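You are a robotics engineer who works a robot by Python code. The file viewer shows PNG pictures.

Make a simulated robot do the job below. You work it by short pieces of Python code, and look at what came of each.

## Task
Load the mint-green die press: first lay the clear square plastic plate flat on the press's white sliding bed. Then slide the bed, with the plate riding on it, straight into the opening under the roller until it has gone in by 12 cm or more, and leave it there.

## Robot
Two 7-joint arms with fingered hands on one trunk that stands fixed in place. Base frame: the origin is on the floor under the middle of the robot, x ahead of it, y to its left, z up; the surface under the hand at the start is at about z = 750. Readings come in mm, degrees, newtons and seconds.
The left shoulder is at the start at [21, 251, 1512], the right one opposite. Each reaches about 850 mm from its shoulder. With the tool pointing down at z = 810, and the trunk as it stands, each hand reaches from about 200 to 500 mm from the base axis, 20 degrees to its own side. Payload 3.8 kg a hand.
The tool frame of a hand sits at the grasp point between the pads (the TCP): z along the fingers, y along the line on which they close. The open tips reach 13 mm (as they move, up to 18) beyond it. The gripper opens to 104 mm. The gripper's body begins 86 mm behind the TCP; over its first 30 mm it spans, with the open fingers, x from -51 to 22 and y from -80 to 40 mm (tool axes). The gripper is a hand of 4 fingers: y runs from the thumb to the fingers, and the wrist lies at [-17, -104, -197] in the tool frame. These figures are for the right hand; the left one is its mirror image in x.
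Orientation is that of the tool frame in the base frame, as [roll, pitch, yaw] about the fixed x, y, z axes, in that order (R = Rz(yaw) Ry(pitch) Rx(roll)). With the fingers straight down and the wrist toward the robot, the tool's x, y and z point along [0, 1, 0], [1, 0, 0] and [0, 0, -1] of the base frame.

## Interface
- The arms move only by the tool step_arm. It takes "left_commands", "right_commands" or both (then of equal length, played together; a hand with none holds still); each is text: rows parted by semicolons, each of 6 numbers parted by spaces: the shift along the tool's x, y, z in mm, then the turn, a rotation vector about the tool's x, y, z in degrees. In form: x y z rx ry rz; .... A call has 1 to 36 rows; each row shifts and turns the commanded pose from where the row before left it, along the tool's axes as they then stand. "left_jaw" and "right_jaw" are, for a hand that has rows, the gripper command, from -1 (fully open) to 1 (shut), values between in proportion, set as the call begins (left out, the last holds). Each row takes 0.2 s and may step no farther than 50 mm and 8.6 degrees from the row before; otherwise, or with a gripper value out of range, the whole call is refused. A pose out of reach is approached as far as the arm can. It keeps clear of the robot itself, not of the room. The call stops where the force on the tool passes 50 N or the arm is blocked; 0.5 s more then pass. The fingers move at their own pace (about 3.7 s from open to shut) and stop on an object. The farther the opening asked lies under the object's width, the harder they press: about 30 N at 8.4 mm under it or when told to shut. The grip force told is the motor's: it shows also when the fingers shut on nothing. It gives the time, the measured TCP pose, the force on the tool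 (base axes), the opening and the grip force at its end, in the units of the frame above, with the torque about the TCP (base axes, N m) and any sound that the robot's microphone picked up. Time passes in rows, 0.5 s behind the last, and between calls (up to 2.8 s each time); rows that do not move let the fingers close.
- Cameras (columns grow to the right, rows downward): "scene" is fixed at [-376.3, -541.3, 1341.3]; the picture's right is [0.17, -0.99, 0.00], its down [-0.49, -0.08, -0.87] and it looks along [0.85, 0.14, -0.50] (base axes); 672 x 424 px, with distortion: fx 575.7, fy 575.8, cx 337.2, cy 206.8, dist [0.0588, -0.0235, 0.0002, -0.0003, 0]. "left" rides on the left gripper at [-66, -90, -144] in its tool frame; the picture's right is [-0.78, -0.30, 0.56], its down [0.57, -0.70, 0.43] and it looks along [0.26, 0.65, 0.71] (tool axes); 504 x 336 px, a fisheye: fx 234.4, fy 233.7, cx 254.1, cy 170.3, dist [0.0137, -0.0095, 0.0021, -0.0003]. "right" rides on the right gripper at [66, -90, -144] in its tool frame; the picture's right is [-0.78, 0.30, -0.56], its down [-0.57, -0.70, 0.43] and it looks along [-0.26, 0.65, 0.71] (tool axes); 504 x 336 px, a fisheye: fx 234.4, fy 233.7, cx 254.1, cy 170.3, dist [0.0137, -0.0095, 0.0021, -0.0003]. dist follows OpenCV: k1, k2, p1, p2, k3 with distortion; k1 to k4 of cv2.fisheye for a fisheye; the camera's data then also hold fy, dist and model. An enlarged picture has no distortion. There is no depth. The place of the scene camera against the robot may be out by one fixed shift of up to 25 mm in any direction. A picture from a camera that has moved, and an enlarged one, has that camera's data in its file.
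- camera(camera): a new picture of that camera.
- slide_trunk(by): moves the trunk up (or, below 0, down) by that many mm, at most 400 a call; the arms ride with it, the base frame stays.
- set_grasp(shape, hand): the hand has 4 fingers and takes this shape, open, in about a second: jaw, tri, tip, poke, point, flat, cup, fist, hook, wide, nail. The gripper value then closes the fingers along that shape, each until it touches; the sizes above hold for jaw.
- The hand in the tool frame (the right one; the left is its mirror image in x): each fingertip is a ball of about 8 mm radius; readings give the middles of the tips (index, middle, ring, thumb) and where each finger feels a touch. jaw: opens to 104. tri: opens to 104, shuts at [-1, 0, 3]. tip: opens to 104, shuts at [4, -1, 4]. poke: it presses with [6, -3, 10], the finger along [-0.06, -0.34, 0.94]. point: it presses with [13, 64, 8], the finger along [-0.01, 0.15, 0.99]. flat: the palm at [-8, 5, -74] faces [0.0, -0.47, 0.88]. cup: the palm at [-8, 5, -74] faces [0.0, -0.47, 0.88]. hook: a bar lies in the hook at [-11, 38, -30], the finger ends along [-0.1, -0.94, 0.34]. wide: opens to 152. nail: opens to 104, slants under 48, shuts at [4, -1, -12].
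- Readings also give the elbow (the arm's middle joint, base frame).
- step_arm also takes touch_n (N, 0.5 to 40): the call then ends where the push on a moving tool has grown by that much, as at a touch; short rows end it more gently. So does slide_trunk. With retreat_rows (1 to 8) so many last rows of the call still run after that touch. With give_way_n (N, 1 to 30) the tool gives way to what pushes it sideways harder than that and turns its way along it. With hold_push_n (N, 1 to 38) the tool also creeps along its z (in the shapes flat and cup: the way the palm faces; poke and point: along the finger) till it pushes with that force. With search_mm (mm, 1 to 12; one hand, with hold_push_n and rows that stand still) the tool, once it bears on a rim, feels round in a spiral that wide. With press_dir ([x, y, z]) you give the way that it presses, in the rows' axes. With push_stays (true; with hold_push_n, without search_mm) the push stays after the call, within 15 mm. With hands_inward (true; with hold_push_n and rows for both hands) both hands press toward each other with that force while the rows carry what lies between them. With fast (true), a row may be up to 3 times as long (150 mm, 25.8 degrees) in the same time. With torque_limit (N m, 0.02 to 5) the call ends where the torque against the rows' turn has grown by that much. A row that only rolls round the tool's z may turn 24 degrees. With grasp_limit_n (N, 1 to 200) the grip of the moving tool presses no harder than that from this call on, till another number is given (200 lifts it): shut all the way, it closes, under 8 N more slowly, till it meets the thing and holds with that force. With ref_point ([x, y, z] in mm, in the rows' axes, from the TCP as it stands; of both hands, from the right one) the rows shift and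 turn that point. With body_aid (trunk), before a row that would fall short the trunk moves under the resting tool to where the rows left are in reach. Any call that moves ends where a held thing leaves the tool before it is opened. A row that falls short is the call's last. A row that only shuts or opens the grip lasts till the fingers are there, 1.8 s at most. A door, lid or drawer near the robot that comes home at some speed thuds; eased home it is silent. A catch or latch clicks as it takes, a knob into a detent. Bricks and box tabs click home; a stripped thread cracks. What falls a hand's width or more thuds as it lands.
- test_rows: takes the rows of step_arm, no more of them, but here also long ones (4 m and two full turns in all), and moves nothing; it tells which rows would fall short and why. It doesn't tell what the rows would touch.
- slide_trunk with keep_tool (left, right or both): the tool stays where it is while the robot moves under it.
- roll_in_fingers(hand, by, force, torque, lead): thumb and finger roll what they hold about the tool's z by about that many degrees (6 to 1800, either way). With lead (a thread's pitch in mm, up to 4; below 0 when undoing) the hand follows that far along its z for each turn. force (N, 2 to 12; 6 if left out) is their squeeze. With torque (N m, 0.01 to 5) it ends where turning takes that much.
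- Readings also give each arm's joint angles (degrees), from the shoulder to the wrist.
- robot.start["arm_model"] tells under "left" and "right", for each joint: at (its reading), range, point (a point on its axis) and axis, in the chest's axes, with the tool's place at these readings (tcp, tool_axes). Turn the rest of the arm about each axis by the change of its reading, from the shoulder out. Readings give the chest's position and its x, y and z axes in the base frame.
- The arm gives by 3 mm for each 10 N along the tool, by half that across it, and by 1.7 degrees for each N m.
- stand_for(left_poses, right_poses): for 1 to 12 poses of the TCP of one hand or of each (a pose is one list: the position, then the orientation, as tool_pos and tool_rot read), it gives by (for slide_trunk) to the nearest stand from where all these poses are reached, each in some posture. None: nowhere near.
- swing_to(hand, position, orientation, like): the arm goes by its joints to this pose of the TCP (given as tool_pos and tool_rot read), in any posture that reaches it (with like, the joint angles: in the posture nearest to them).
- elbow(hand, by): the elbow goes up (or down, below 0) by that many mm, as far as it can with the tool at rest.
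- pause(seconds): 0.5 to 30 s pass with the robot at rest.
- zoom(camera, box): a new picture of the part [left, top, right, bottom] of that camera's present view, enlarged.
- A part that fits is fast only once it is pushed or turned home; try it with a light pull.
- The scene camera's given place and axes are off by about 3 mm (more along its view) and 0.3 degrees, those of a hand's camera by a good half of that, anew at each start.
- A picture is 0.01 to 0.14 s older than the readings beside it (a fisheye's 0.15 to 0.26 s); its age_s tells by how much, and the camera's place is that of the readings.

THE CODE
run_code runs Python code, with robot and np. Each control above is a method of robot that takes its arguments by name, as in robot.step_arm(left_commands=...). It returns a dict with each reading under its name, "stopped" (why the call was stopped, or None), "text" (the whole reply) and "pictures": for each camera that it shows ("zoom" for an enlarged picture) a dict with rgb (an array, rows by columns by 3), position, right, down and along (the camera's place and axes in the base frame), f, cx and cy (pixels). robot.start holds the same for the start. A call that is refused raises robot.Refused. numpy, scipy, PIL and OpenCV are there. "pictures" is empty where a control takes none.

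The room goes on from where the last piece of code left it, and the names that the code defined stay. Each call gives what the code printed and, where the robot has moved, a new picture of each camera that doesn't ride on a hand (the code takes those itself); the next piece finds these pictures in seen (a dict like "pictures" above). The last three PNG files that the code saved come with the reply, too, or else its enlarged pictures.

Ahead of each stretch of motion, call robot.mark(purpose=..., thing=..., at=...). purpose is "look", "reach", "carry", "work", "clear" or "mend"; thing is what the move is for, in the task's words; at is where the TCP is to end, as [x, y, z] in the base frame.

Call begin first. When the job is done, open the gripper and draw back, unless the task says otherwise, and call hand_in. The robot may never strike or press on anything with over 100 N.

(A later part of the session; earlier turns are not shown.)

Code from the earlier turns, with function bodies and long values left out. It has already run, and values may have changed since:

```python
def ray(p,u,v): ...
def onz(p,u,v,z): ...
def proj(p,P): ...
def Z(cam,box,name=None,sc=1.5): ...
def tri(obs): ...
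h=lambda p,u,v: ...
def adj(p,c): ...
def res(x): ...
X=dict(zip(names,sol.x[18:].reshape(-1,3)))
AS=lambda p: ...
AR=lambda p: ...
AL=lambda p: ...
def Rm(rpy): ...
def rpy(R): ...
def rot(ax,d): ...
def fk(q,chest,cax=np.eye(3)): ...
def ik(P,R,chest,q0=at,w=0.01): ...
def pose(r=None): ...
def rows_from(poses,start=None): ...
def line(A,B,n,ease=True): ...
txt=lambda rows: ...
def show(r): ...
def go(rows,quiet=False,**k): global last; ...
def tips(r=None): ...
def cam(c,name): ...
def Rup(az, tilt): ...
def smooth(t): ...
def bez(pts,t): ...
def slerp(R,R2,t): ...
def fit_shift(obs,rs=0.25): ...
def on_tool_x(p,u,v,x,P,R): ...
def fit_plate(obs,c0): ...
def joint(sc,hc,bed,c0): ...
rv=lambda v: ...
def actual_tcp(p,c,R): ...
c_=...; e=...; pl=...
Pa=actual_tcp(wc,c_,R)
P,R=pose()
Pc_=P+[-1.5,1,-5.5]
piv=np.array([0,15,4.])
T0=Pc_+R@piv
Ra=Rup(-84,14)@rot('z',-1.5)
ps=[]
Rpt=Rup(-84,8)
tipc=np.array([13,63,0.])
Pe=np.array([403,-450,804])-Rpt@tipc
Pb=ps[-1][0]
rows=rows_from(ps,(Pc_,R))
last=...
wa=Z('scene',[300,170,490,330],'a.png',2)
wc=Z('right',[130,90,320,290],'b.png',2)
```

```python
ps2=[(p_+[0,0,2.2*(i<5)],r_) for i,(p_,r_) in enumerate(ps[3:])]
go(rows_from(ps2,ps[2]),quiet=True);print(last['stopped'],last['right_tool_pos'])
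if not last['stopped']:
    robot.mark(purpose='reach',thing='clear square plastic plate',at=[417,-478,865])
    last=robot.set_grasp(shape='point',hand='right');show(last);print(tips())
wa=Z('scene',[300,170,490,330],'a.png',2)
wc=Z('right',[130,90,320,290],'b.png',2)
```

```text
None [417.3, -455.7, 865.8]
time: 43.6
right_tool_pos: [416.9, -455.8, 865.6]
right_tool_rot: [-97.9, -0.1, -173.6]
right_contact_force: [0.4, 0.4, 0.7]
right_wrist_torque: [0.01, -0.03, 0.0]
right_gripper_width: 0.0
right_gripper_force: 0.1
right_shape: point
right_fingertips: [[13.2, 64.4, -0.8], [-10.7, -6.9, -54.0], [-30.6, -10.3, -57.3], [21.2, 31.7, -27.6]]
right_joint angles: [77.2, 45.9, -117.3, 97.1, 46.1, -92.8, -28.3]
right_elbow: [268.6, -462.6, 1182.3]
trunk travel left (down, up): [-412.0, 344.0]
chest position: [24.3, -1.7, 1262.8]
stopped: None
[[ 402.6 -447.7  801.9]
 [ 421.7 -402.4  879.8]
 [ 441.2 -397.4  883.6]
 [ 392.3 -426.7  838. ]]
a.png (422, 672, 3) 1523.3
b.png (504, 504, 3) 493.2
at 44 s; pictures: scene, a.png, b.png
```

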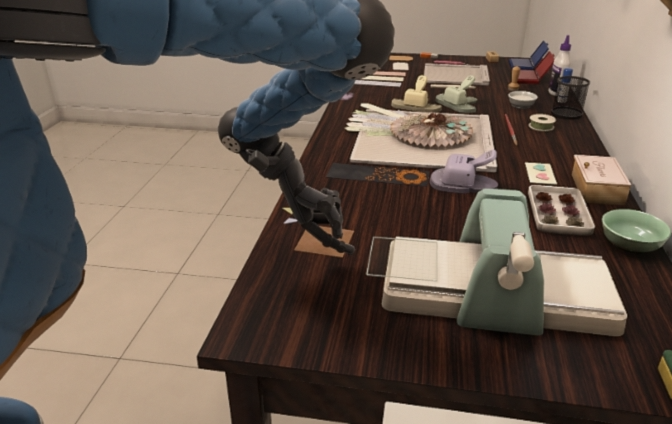

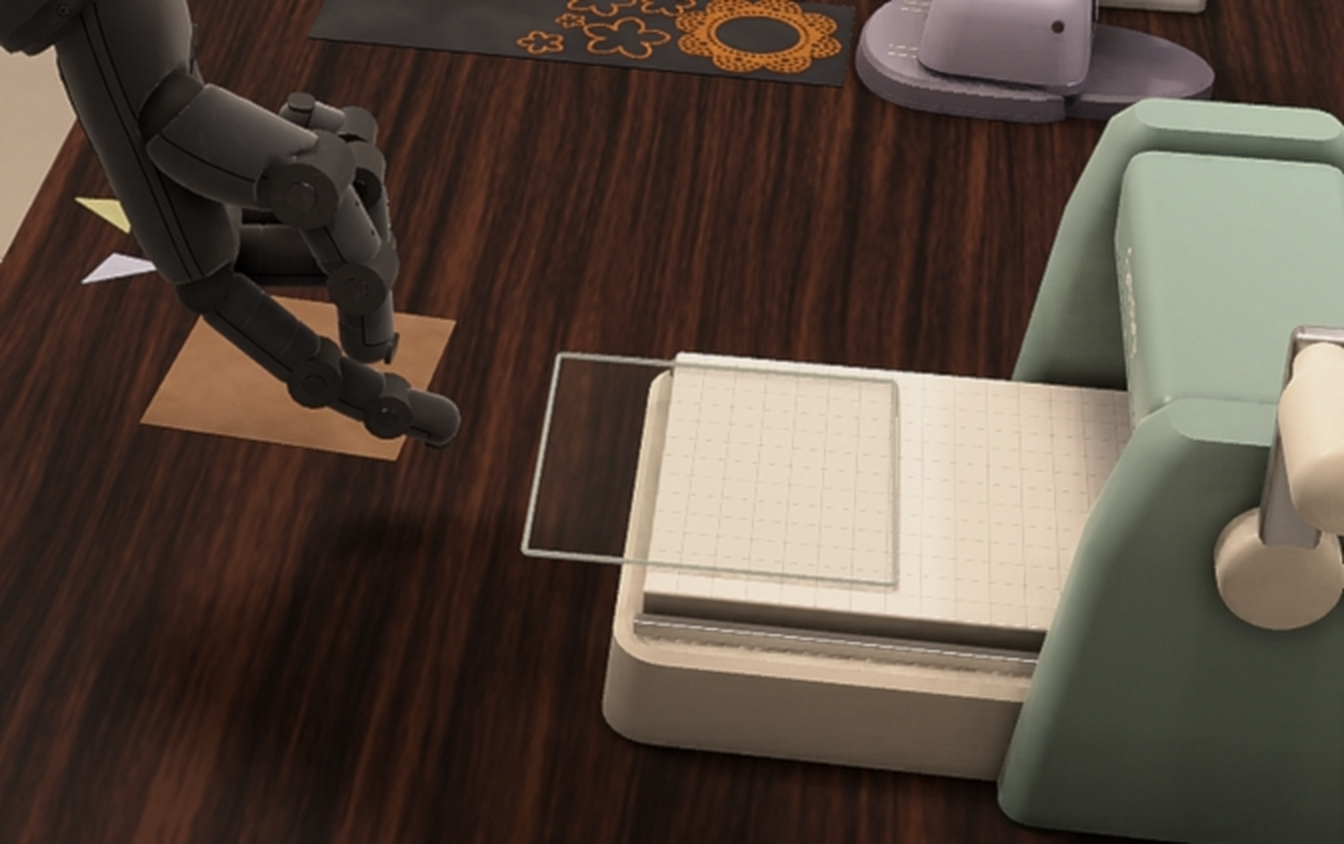

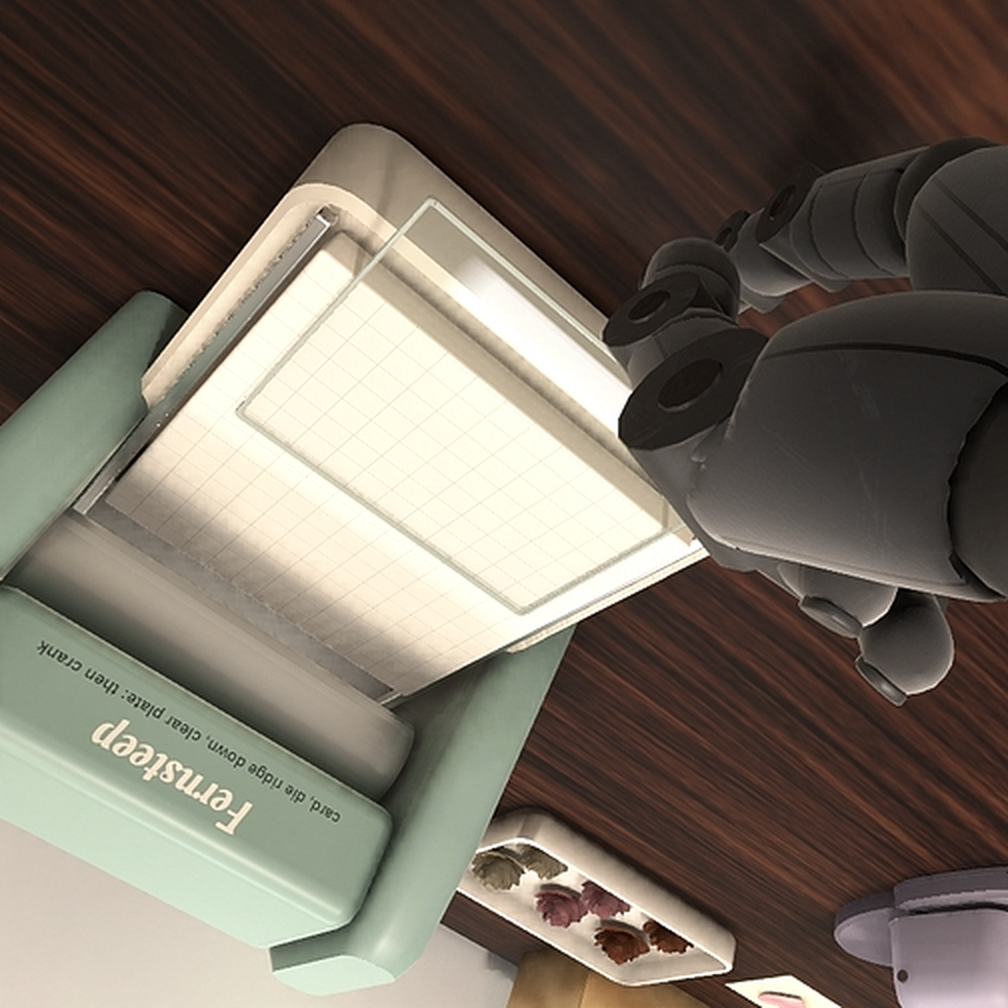

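```python
wz=Z('scene',[330,220,445,292],'a.png',2)
Q=np.array([onz(*h(AS(wa),*uv),796.7) for uv in [(560,355),(524,552),(895,584),(896,381)]]);print(Q,Q.mean(0))
print(proj(AS(wz),tips()[0])*2+.5, 8*wz['f']*2/np.dot(tips()[0]-wz['position'],wz['along']))
print('rail foot',tri([h(AS(wa),635,637),h(adj(wc,np.array([3,0,4,0,0,0.])),331,205)]))
```

```text
a.png (422, 672, 3) 3371.8
[[ 457.5 -480.1  796.7]
 [ 350.  -481.5  796.7]
 [ 352.3 -589.7  796.7]
 [ 459.9 -588.2  796.7]] [ 404.9 -534.9  796.7]
[[237.6 360.1]] 56.89990912237082
rail foot (array([ 332.5, -516.2,  782.9]), array([0.4, 0.4]))
at 44 s; pictures: a.png
```

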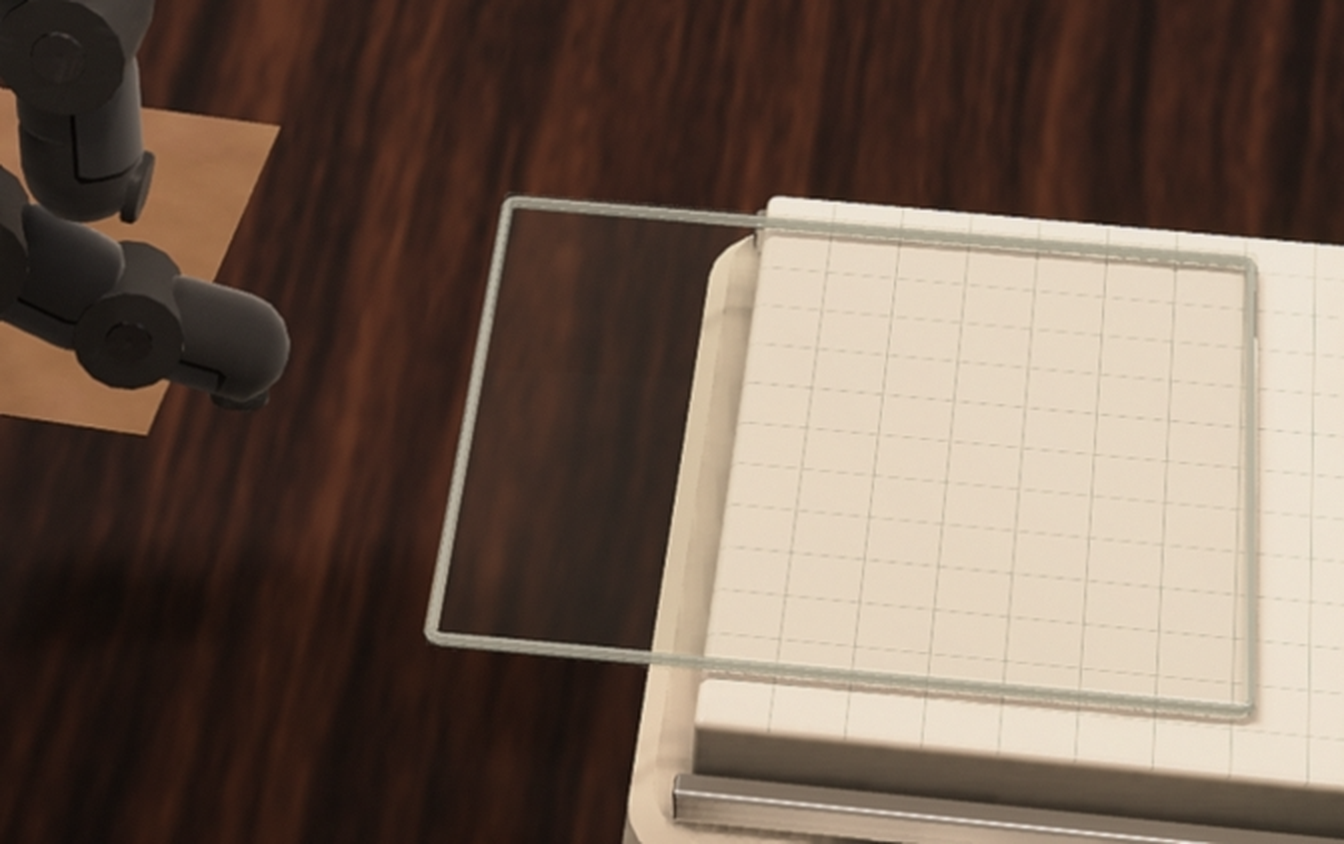

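```python
P,R=pose();T=tips()[0]
way=[(402.4,-455,801.8),(402.2,-465,801.5),(402.2,-475,801.5),(402.2,-485,801.8),(402.2,-495,802.5),(402.3,-505,803.4),(402.3,-513,803.6),(402.3,-521,803.6),(402.3,-528,803.6)]
robot.mark(purpose='work',thing='clear square plastic plate',at=list(P+np.array(way[-1])-T))
go(rows_from([(P+np.array(w)-T,R) for w in way]),touch_n=3);print(tips())
wz=Z('scene',[360,220,485,310],'a.png',2)
wc=Z('right',[130,90,320,290],'b.png',2)
```

```text
time: 47.2
right_tool_pos: [416.2, -537.0, 867.4]
right_tool_rot: [-97.9, 0.0, -173.6]
right_contact_force: [-0.6, 0.8, 0.1]
right_wrist_torque: [0.01, 0.02, -0.02]
right_gripper_width: 0.0
right_gripper_force: 0.0
right_shape: point
right_fingertips: [[13.5, 63.3, 0.5], [-11.2, -6.8, -55.8], [-29.7, -9.9, -60.4], [19.0, 29.4, -26.4]]
right_joint angles: [79.0, 54.8, -119.5, 94.5, 43.0, -84.5, -35.6]
right_elbow: [235.6, -498.2, 1200.2]
right joints allow a turn about the tool's z of: [230.0, -120.0]
trunk travel left (down, up): [-412.0, 344.0]
chest position: [24.4, -1.8, 1262.8]
stopped: None
[[ 401.9 -530.4  804.6]
 [ 421.3 -481.8  881.8]
 [ 439.2 -475.6  885.5]
 [ 394.  -509.1  841.9]]
a.png (422, 672, 3) 2707.7
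b.png (504, 504, 3) 493.2
at 47 s; pictures: scene, a.png, b.png
```

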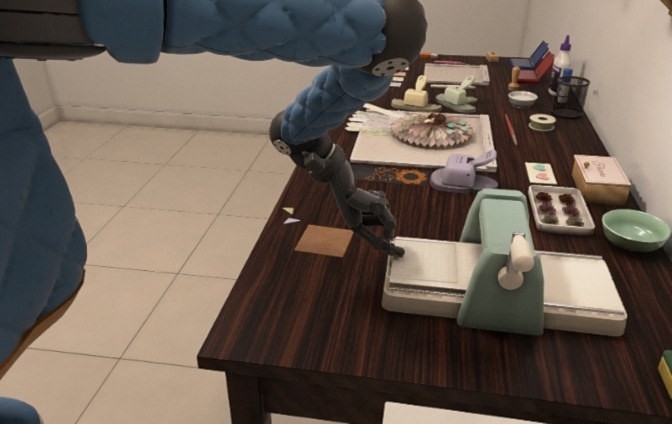

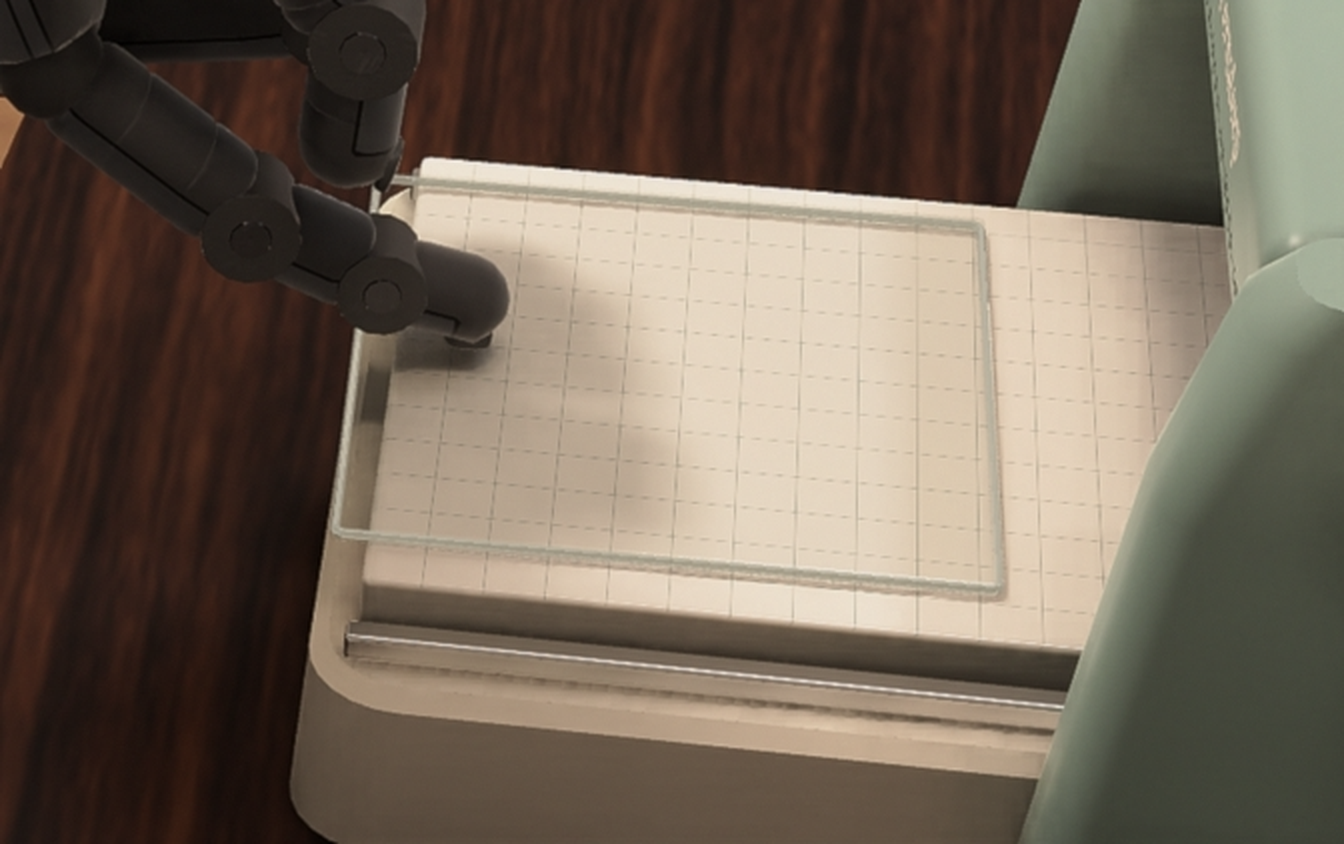

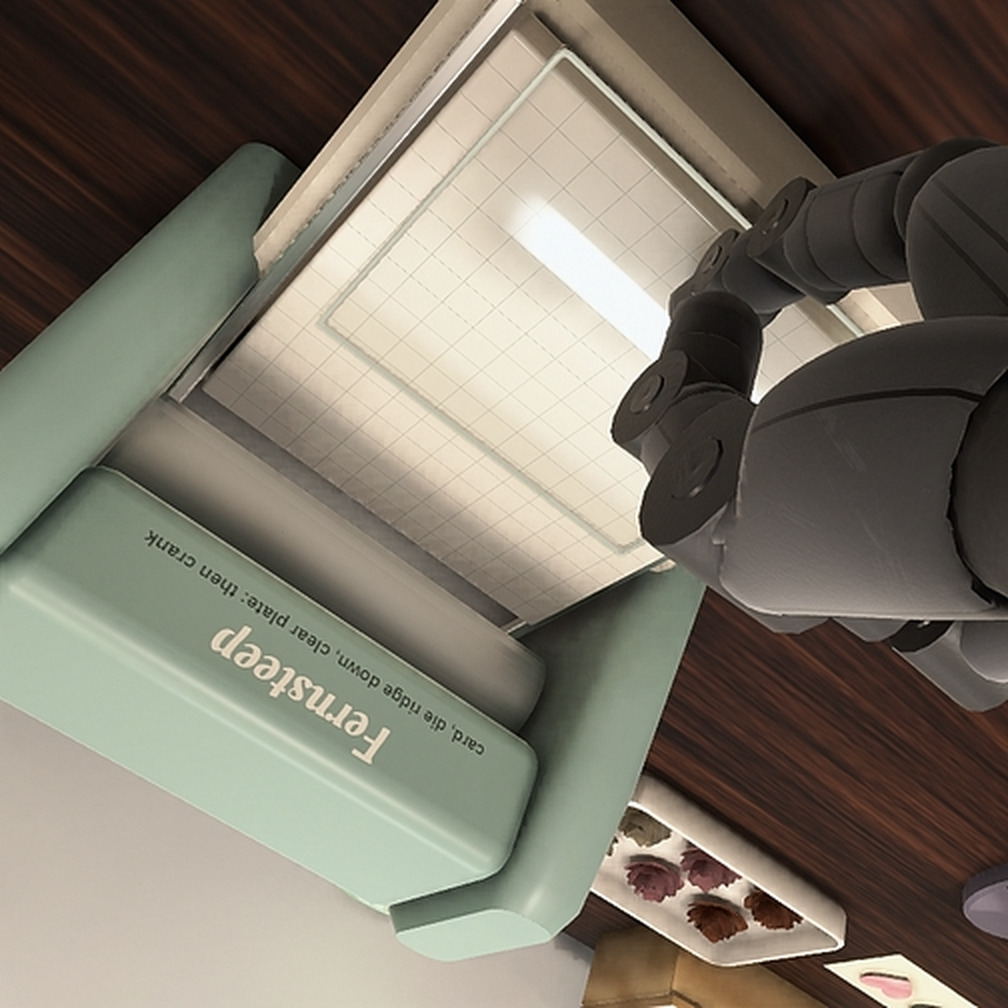

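```python
P,R=pose()
robot.mark(purpose='work',thing='clear square plastic plate',at=list(P+[0,-22,-1]))
go(rows_from([(P+np.array(d),R) for d in [(0,0,-.6),(0,0,-.6),(0,-2,-.6),(0,-6,-.6),(0,-11,-.6),(0,-16,-.6),(0,-20,-.6),(0,-22,-.6)]]),hold_push_n=1.5,press_dir=list(R.T@[0,0,-1]));print(tips())
wz=Z('scene',[360,220,485,310],'a.png',2)
wc=Z('right',[130,70,330,290],'b.png',2)
```

```text
time: 49.3
right_tool_pos: [416.8, -558.4, 868.1]
right_tool_rot: [-98.0, -0.1, -173.7]
right_contact_force: [-0.3, 1.0, 3.0]
right_wrist_torque: [0.0, 0.03, 0.02]
right_gripper_width: 96.1
right_gripper_force: 0.0
right_shape: point
right_fingertips: [[13.2, 61.4, -0.4], [-11.2, -6.8, -55.8], [-29.7, -9.9, -60.4], [19.0, 29.4, -26.4]]
right_touch: [[7.9, 69.0, 6.2], -, -, -]
right_joint angles: [78.8, 56.9, -119.6, 92.8, 42.2, -81.9, -38.0]
right_elbow: [227.0, -509.2, 1198.7]
right joints allow a turn about the tool's z of: [220.0, -130.0]
trunk travel left (down, up): [-412.0, 344.0]
chest position: [24.2, -1.4, 1262.8]
stopped: None
[[ 402.6 -551.   807.4]
 [ 422.  -503.2  882.6]
 [ 439.9 -497.1  886.3]
 [ 394.6 -530.4  842.7]]
a.png (422, 672, 3) 2707.7
b.png (504, 504, 3) 444.6
at 49 s; pictures: scene, a.png, b.png
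```

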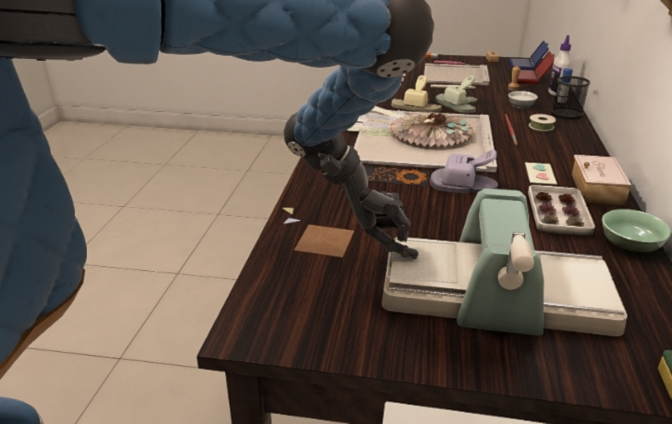

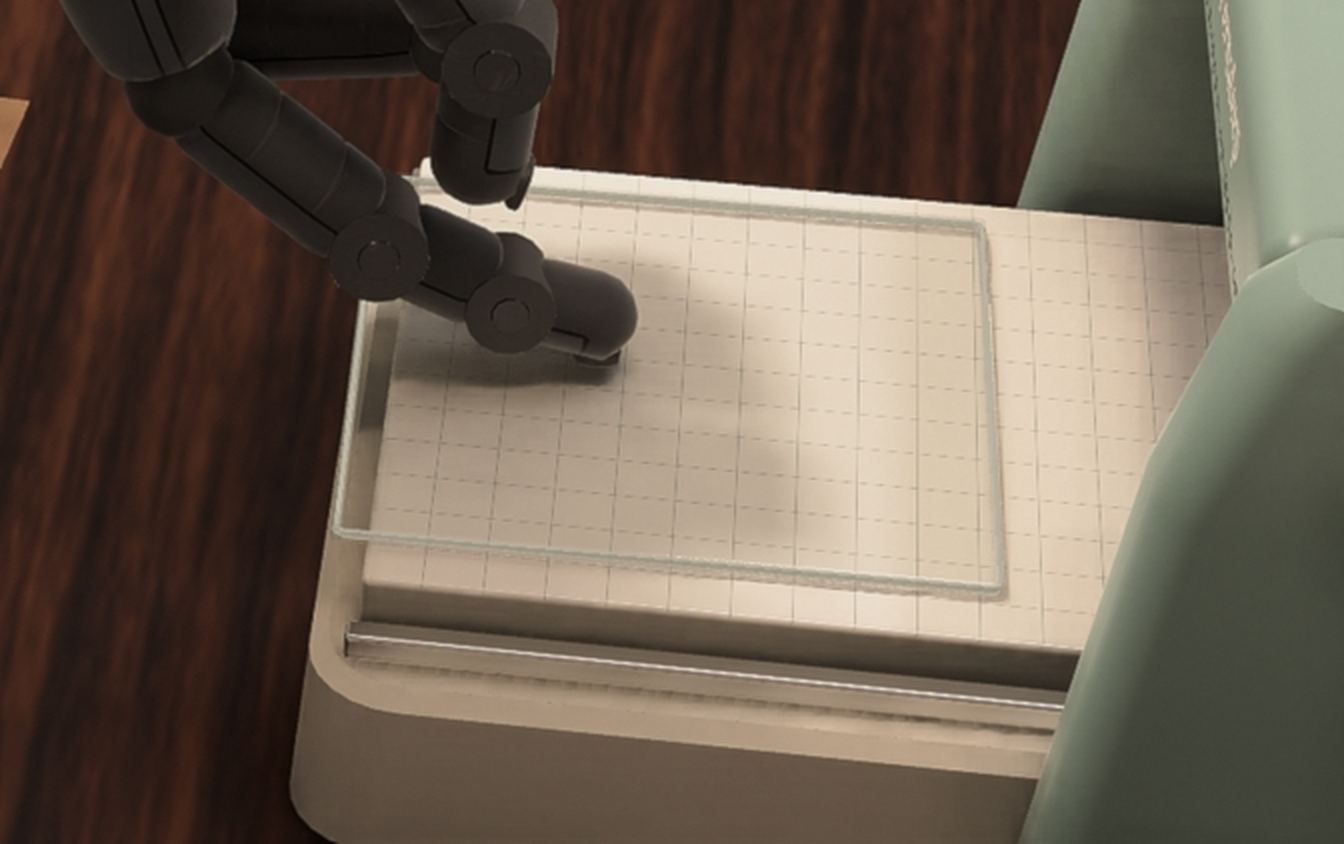

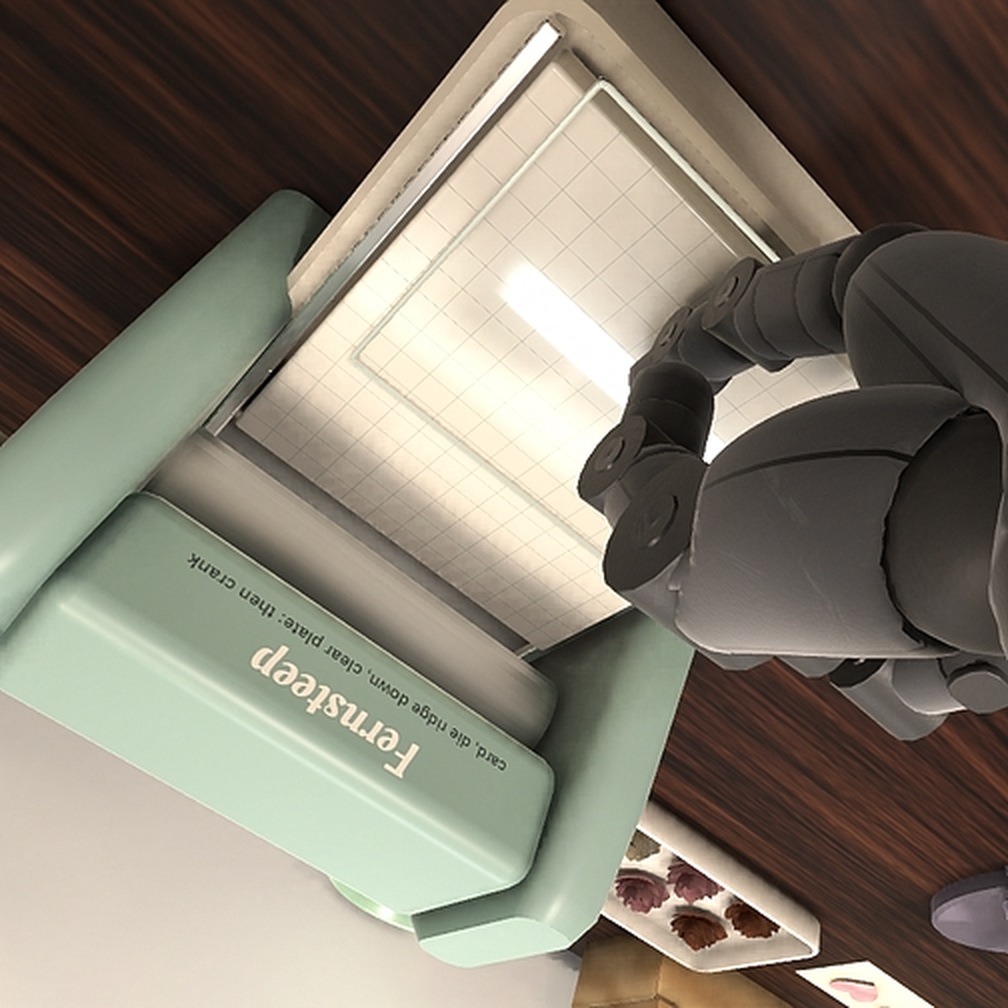

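```python
ref=Z('scene',[365,225,435,269],'a.png',2);refP=wc['position'].copy()
P,R=pose()
robot.mark(purpose='mend',thing='clear square plastic plate',at=list(P+[0,24,-2]))
go(rows_from([(P+np.array(d),R) for d in [(0,2,3),(0,12,4),(0,27,4),(0,42,3.5),(0,51,1),(0,52,-1.8)]]));print(tips())
wz=Z('scene',[365,225,435,269],'b.png',2)
wc=Z('right',[130,70,330,290],'c.png',2);print(wc['position']-refP)
```

```text
a.png (422, 672, 3) 5527.1
time: 50.9
right_tool_pos: [415.1, -504.7, 865.7]
right_tool_rot: [-97.9, -0.1, -173.7]
right_contact_force: [-0.1, -0.2, -0.3]
right_wrist_torque: [0.01, 0.0, 0.0]
right_gripper_width: 0.1
right_gripper_force: 0.0
right_shape: point
right_fingertips: [[13.2, 61.4, -0.4], [-11.2, -6.8, -55.8], [-29.7, -9.9, -60.4], [19.0, 29.4, -26.4]]
right_joint angles: [77.3, 51.8, -117.6, 95.8, 43.4, -88.2, -33.0]
right_elbow: [246.3, -485.6, 1187.7]
right joints allow a turn about the tool's z of: [230.0, -110.0]
trunk travel left (down, up): [-413.0, 343.0]
chest position: [24.4, -1.7, 1262.8]
stopped: None
[[ 400.9 -497.4  805. ]
 [ 420.3 -449.5  880.1]
 [ 438.2 -443.3  883.8]
 [ 392.9 -476.8  840.2]]
b.png (422, 672, 3) 5527.1
c.png (504, 504, 3) 444.6
[-1.7 52.7 -0.9]
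at 51 s; pictures: scene, a.png, b.png, c.png
```

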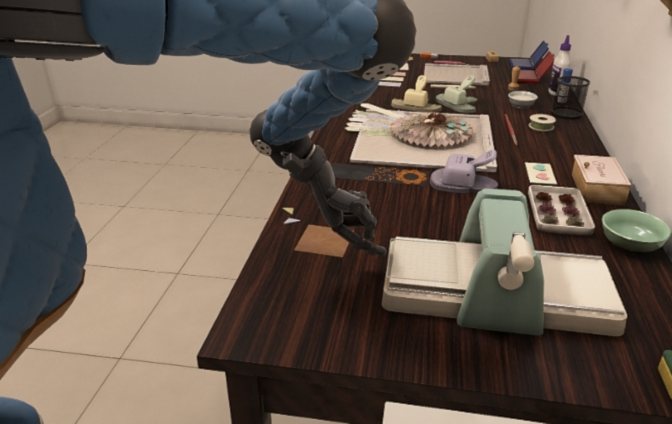

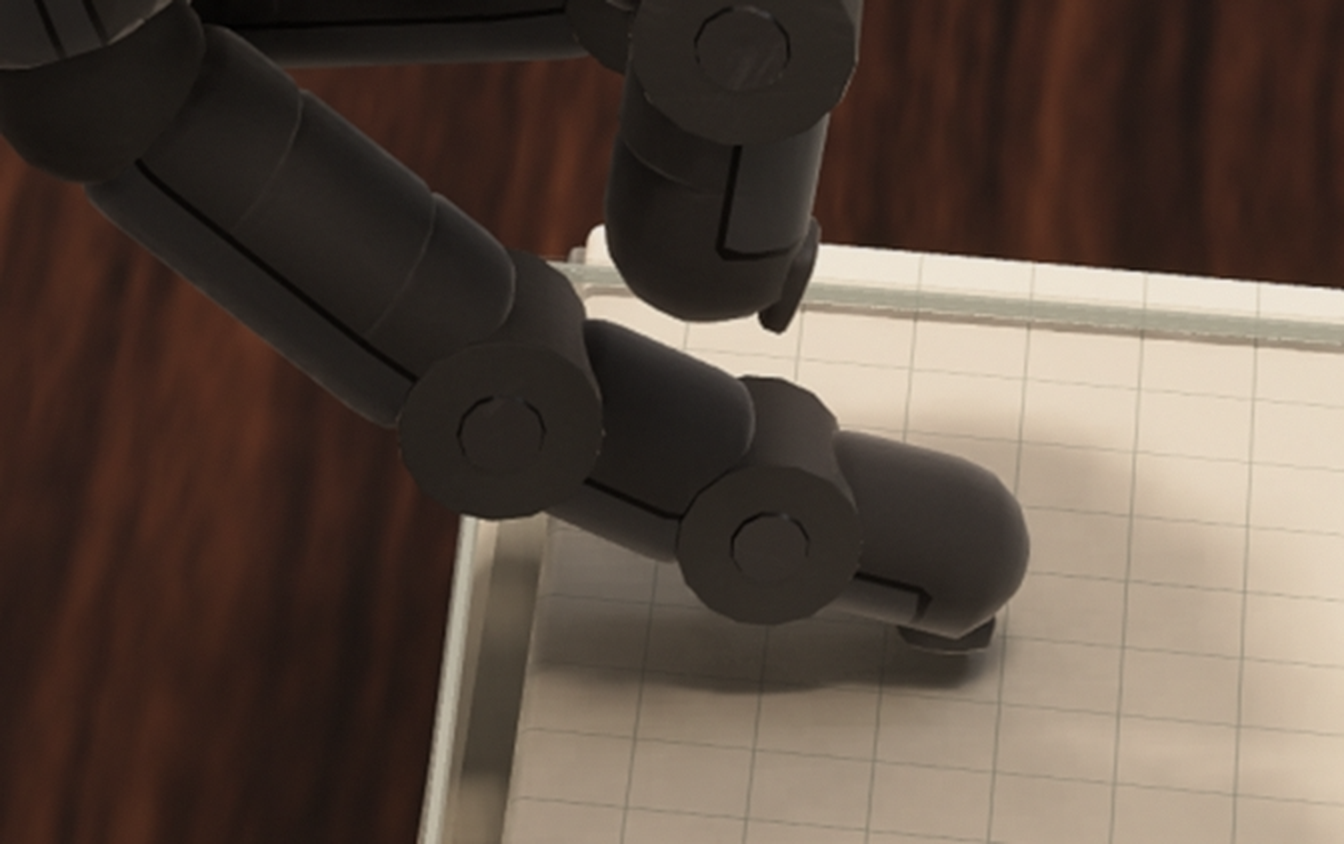

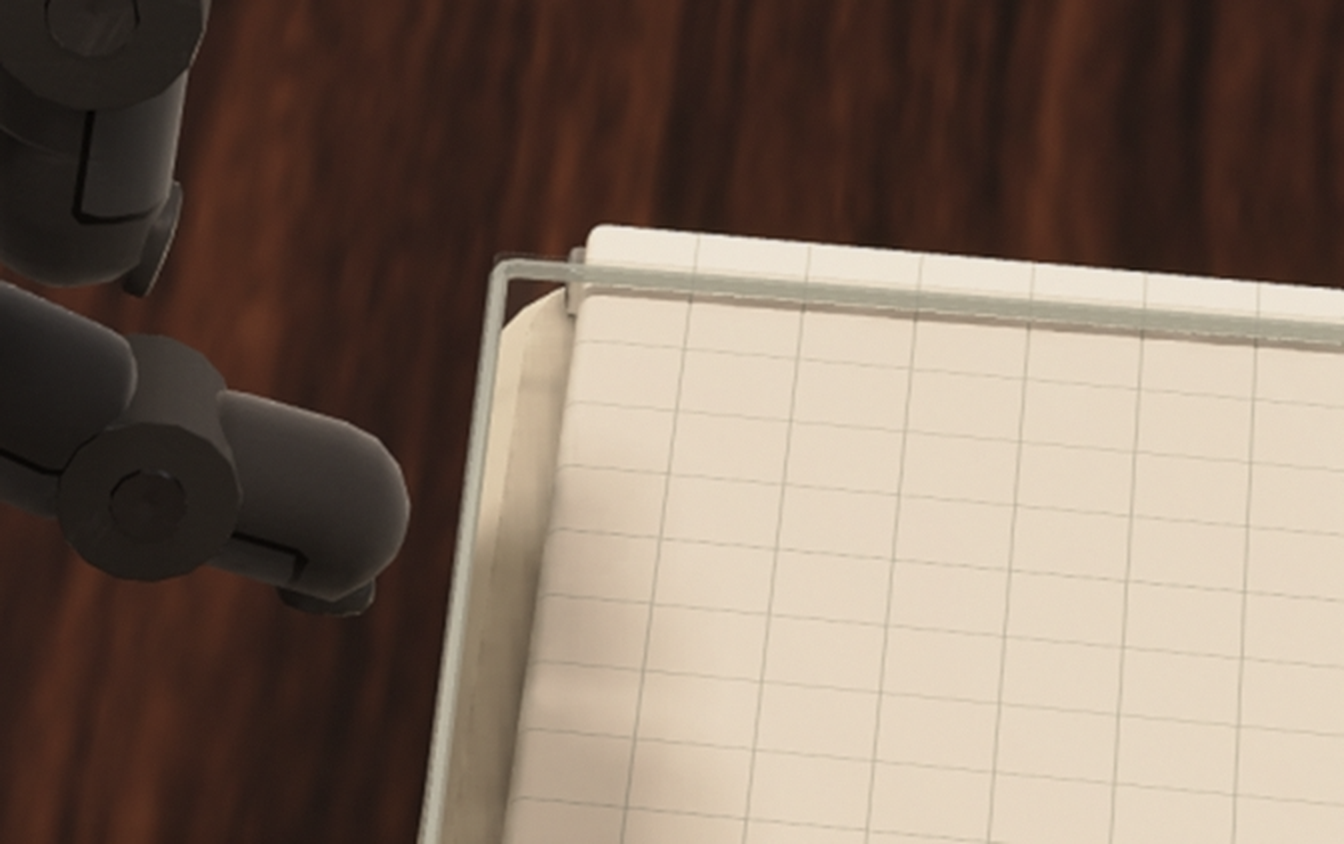

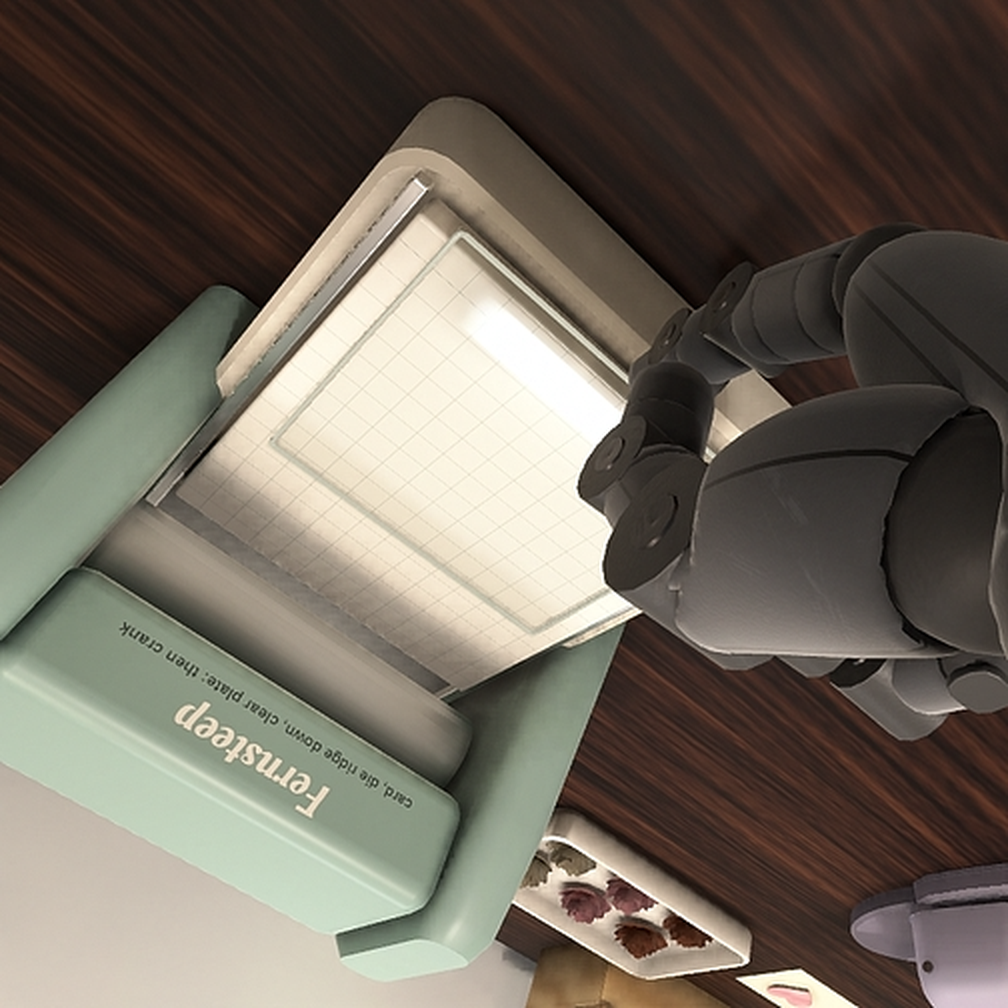

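```python
P,R=pose()
go(rows_from([(P+np.array(d),R) for d in [(1.2,-3,-.5),(2.2,-7,-.6),(2.2,-12,-.6),(2.2,-17,-.6),(2.2,-22,-.6),(2.2,-27,-.6),(2.2,-31,-.6)]]),touch_n=2);print(tips())
wz=Z('scene',[360,220,485,310],'a.png',2)
wc=Z('right',[130,70,330,290],'b.png',2)
```

```text
time: 52.7
right_tool_pos: [419.2, -537.3, 865.0]
right_tool_rot: [-98.0, -0.1, -173.7]
right_contact_force: [0.0, 1.1, -0.2]
right_wrist_torque: [0.01, 0.03, -0.01]
right_gripper_width: 0.1
right_gripper_force: 0.1
right_shape: point
right_fingertips: [[13.2, 61.4, -0.4], [-11.2, -6.8, -55.8], [-29.7, -9.9, -60.4], [19.0, 29.4, -26.4]]
right_joint angles: [77.4, 54.7, -117.7, 93.5, 42.4, -84.6, -36.4]
right_elbow: [235.8, -498.5, 1191.0]
right joints allow a turn about the tool's z of: [220.0, -130.0]
trunk travel left (down, up): [-413.0, 343.0]
chest position: [24.4, -1.8, 1262.8]
stopped: None
[[ 405.  -529.9  804.3]
 [ 424.4 -482.1  879.5]
 [ 442.3 -476.   883.2]
 [ 397.  -509.3  839.6]]
a.png (422, 672, 3) 2707.7
b.png (504, 504, 3) 444.6
at 53 s; pictures: scene, a.png, b.png
```

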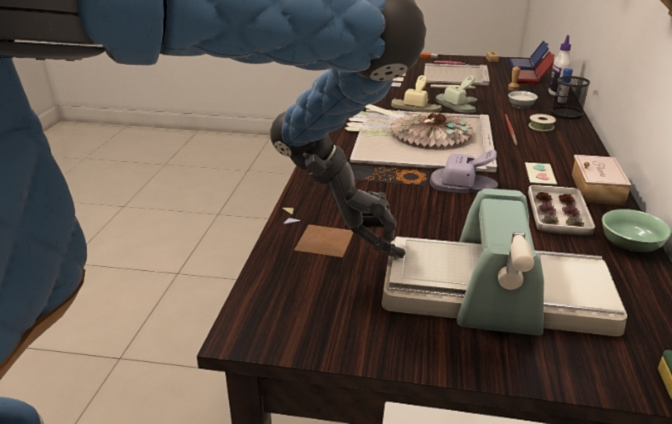

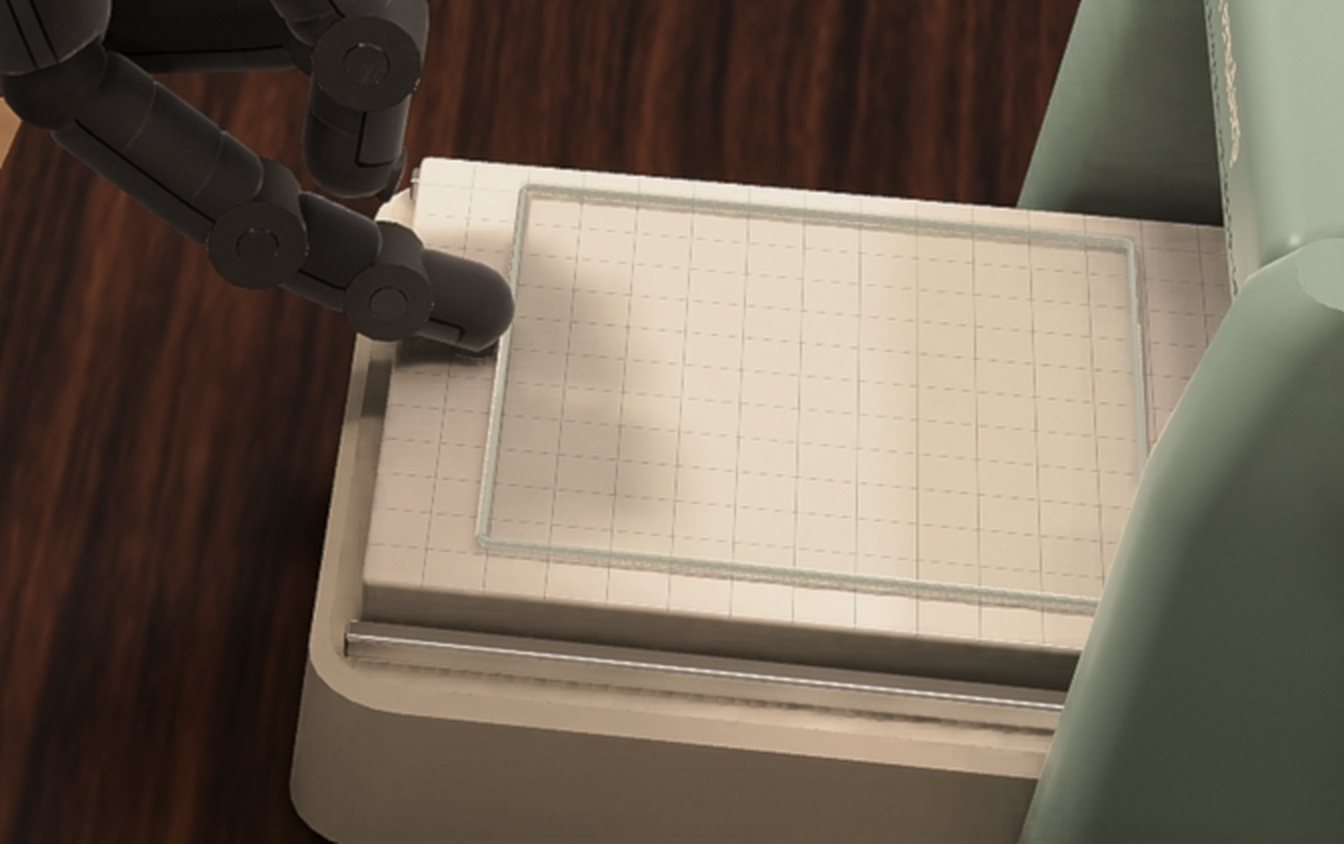

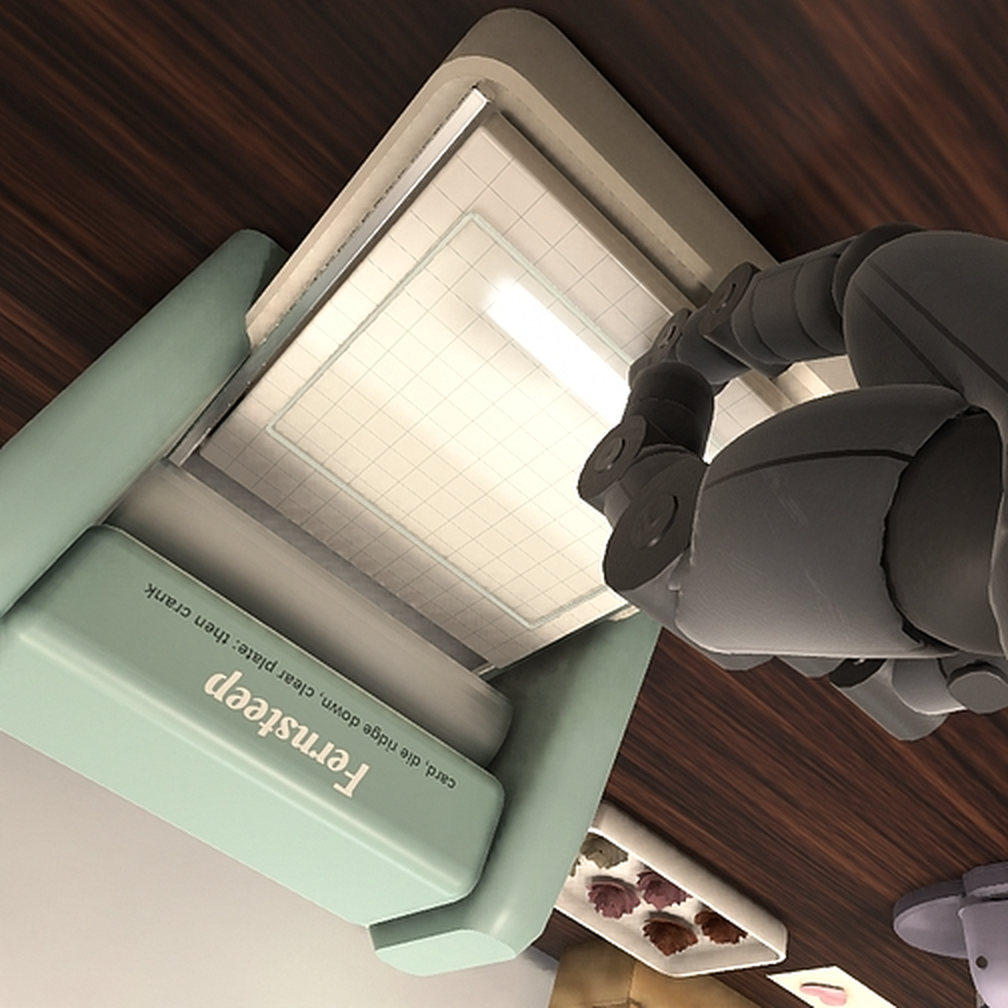

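```python
P,R=pose();tl=np.array(last['right_fingertips'][0]);T=P+R@tl
Rb=R@rot('x',3)   # 3 degrees less tilt keeps the thumb farther from the housing
print(Rb[:,2],R[:,2])
ps=[]
for t,d in [(.1,(0,4,1)),(.3,(-.5,13,1.5)),(.6,(-1,23,1.5)),(.9,(-1.5,28,-2)),(1,(-1.5,28,-7)),(1,(-1.5,25,-8.3))]:
    r_=slerp(R,Rb,t);ps.append((T+d-r_@tl,r_))
Pend=ps[-1][0]+[0.8,-138.5,0]
push=line(ps[-1],(Pend,Rb),28,False)
t=robot.test_rows(right_commands=txt(rows_from(ps+push)))['text'];print(t,Pend)
if t.startswith('every') and Rb[2,2]>R[2,2]:
    robot.mark(purpose='reach',thing="press's white sliding bed",at=list(ps[-1][0]))
    go(rows_from(ps));print(tips())
wz=Z('scene',[365,225,435,269],'a.png',2)
```

```text
[ 0.1 -1.  -0.1] [ 0.1 -1.  -0.1]
every row is in reach
right fingertips at the last pose, as now bent (base frame): [[404.0, -643.0, 794.0], [422.0, -591.0, 868.0], [440.0, -584.0, 871.0], [395.0, -621.0, 829.0]] [ 418.2 -647.6  857.1]
time: 54.3
right_tool_pos: [416.4, -508.4, 856.6]
right_tool_rot: [-95.1, 0.0, -174.1]
right_contact_force: [-0.3, -0.6, -0.1]
right_wrist_torque: [-0.01, 0.01, 0.01]
right_gripper_width: 0.1
right_gripper_force: 0.0
right_shape: point
right_fingertips: [[13.2, 61.4, -0.4], [-11.2, -6.8, -55.8], [-29.7, -9.9, -60.4], [19.0, 29.4, -26.4]]
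right_joint angles: [76.1, 49.3, -119.4, 92.8, 42.3, -88.6, -31.0]
right_elbow: [256.3, -476.2, 1180.6]
right joints allow a turn about the tool's z of: [200.0, -100.0]
trunk travel left (down, up): [-413.0, 343.0]
chest position: [24.4, -1.6, 1263.1]
stopped: None
[[ 402.7 -503.9  795.5]
 [ 421.9 -452.6  868.3]
 [ 439.8 -446.4  871.8]
 [ 394.5 -481.6  829.7]]
a.png (422, 672, 3) 5527.1
at 54 s; pictures: scene, a.png
```

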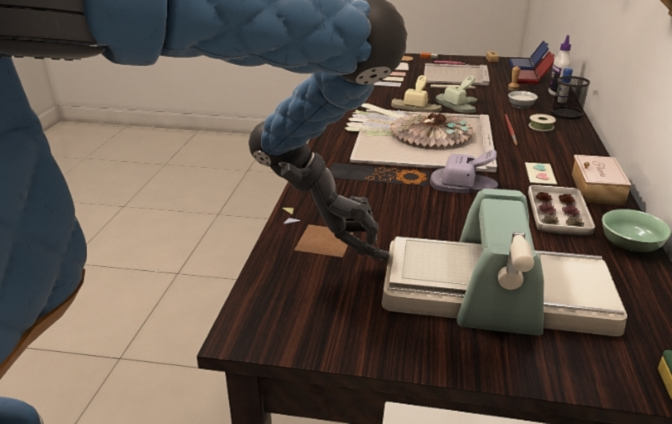

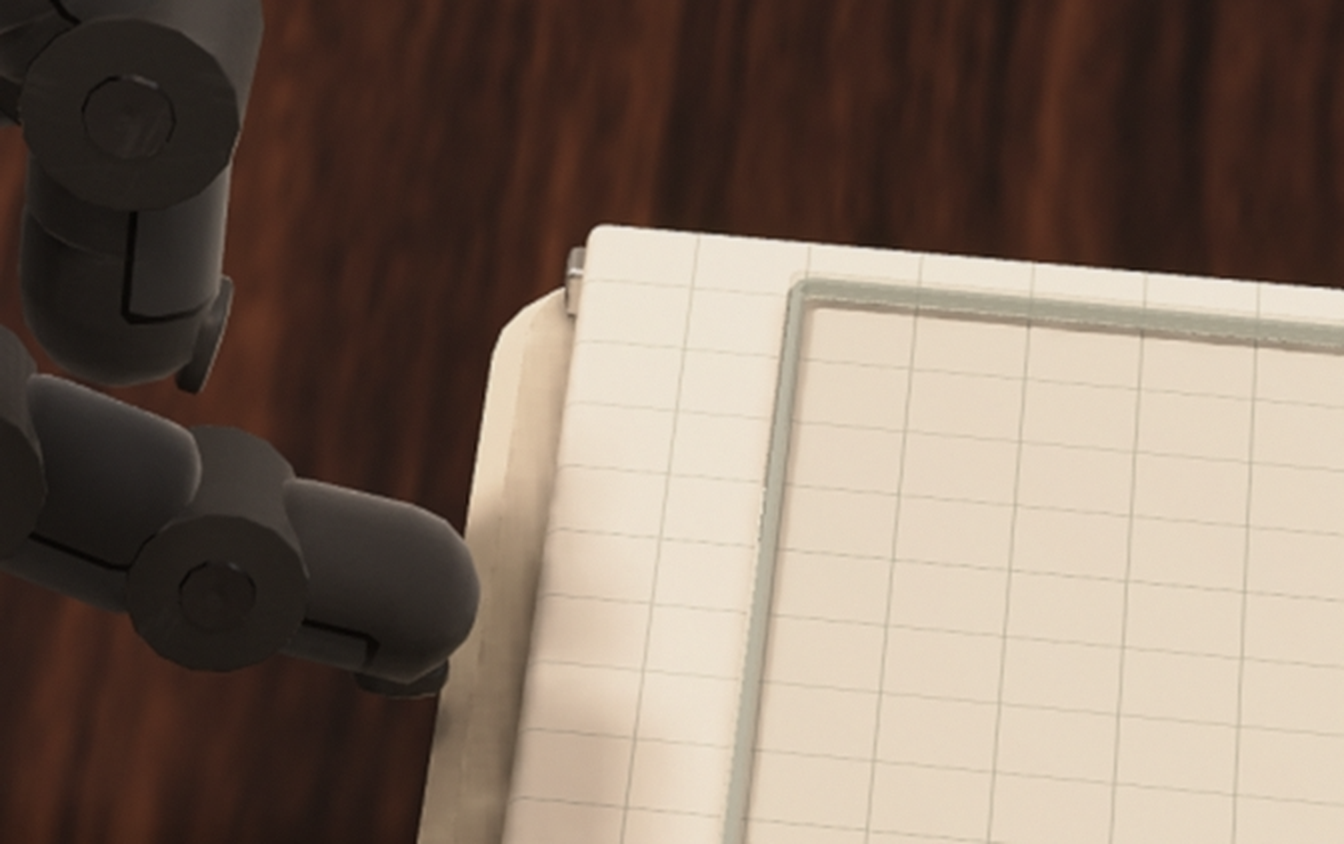

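```python
Pend=ps[-1][0]+[0.8,-141,0]
push=line(ps[-1],(Pend,Rb),29,False)
robot.mark(purpose='work',thing="press's white sliding bed",at=list(Pend))
go(rows_from(push,ps[-1]),touch_n=10);print(tips())
wz=Z('scene',[375,180,640,345],'a.png',2)
wc=Z('right',[130,70,330,290],'b.png',2)
```

```text
time: 55.8
right_tool_pos: [416.7, -517.5, 855.5]
right_tool_rot: [-95.6, 0.1, -174.2]
right_contact_force: [-1.4, 3.2, 0.5]
right_wrist_torque: [0.24, 0.03, -0.08]
right_gripper_width: 0.1
right_gripper_force: 0.0
right_shape: point
right_fingertips: [[12.1, 63.5, -0.3], [-11.2, -6.8, -55.8], [-29.7, -9.9, -60.4], [19.0, 29.4, -26.4]]
right_touch: [[13.2, 62.9, 5.0], -, -, -]
right_joint angles: [76.1, 50.5, -119.0, 92.3, 42.2, -87.2, -32.2]
right_elbow: [252.0, -480.2, 1186.4]
right joints allow a turn about the tool's z of: [200.0, -100.0]
trunk travel left (down, up): [-413.0, 343.0]
chest position: [23.4, 0.8, 1262.1]
stopped in row 5 (right hand): the force on the tool changed by as much as was asked; the commanded pose now lies on the row's line, as far along as the tool got
stopped: stopped in row 5 (right hand): the force on the tool changed by as much as was asked; the commanded pose now lies on the row's line, as far along as the tool got
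[[ 404.1 -512.2  792.3]
 [ 422.3 -461.8  867.7]
 [ 440.2 -455.7  871.3]
 [ 394.9 -490.4  828.8]]
a.png (422, 672, 3) 1478.2
b.png (504, 504, 3) 444.6
at 56 s; pictures: scene, a.png, b.png
```

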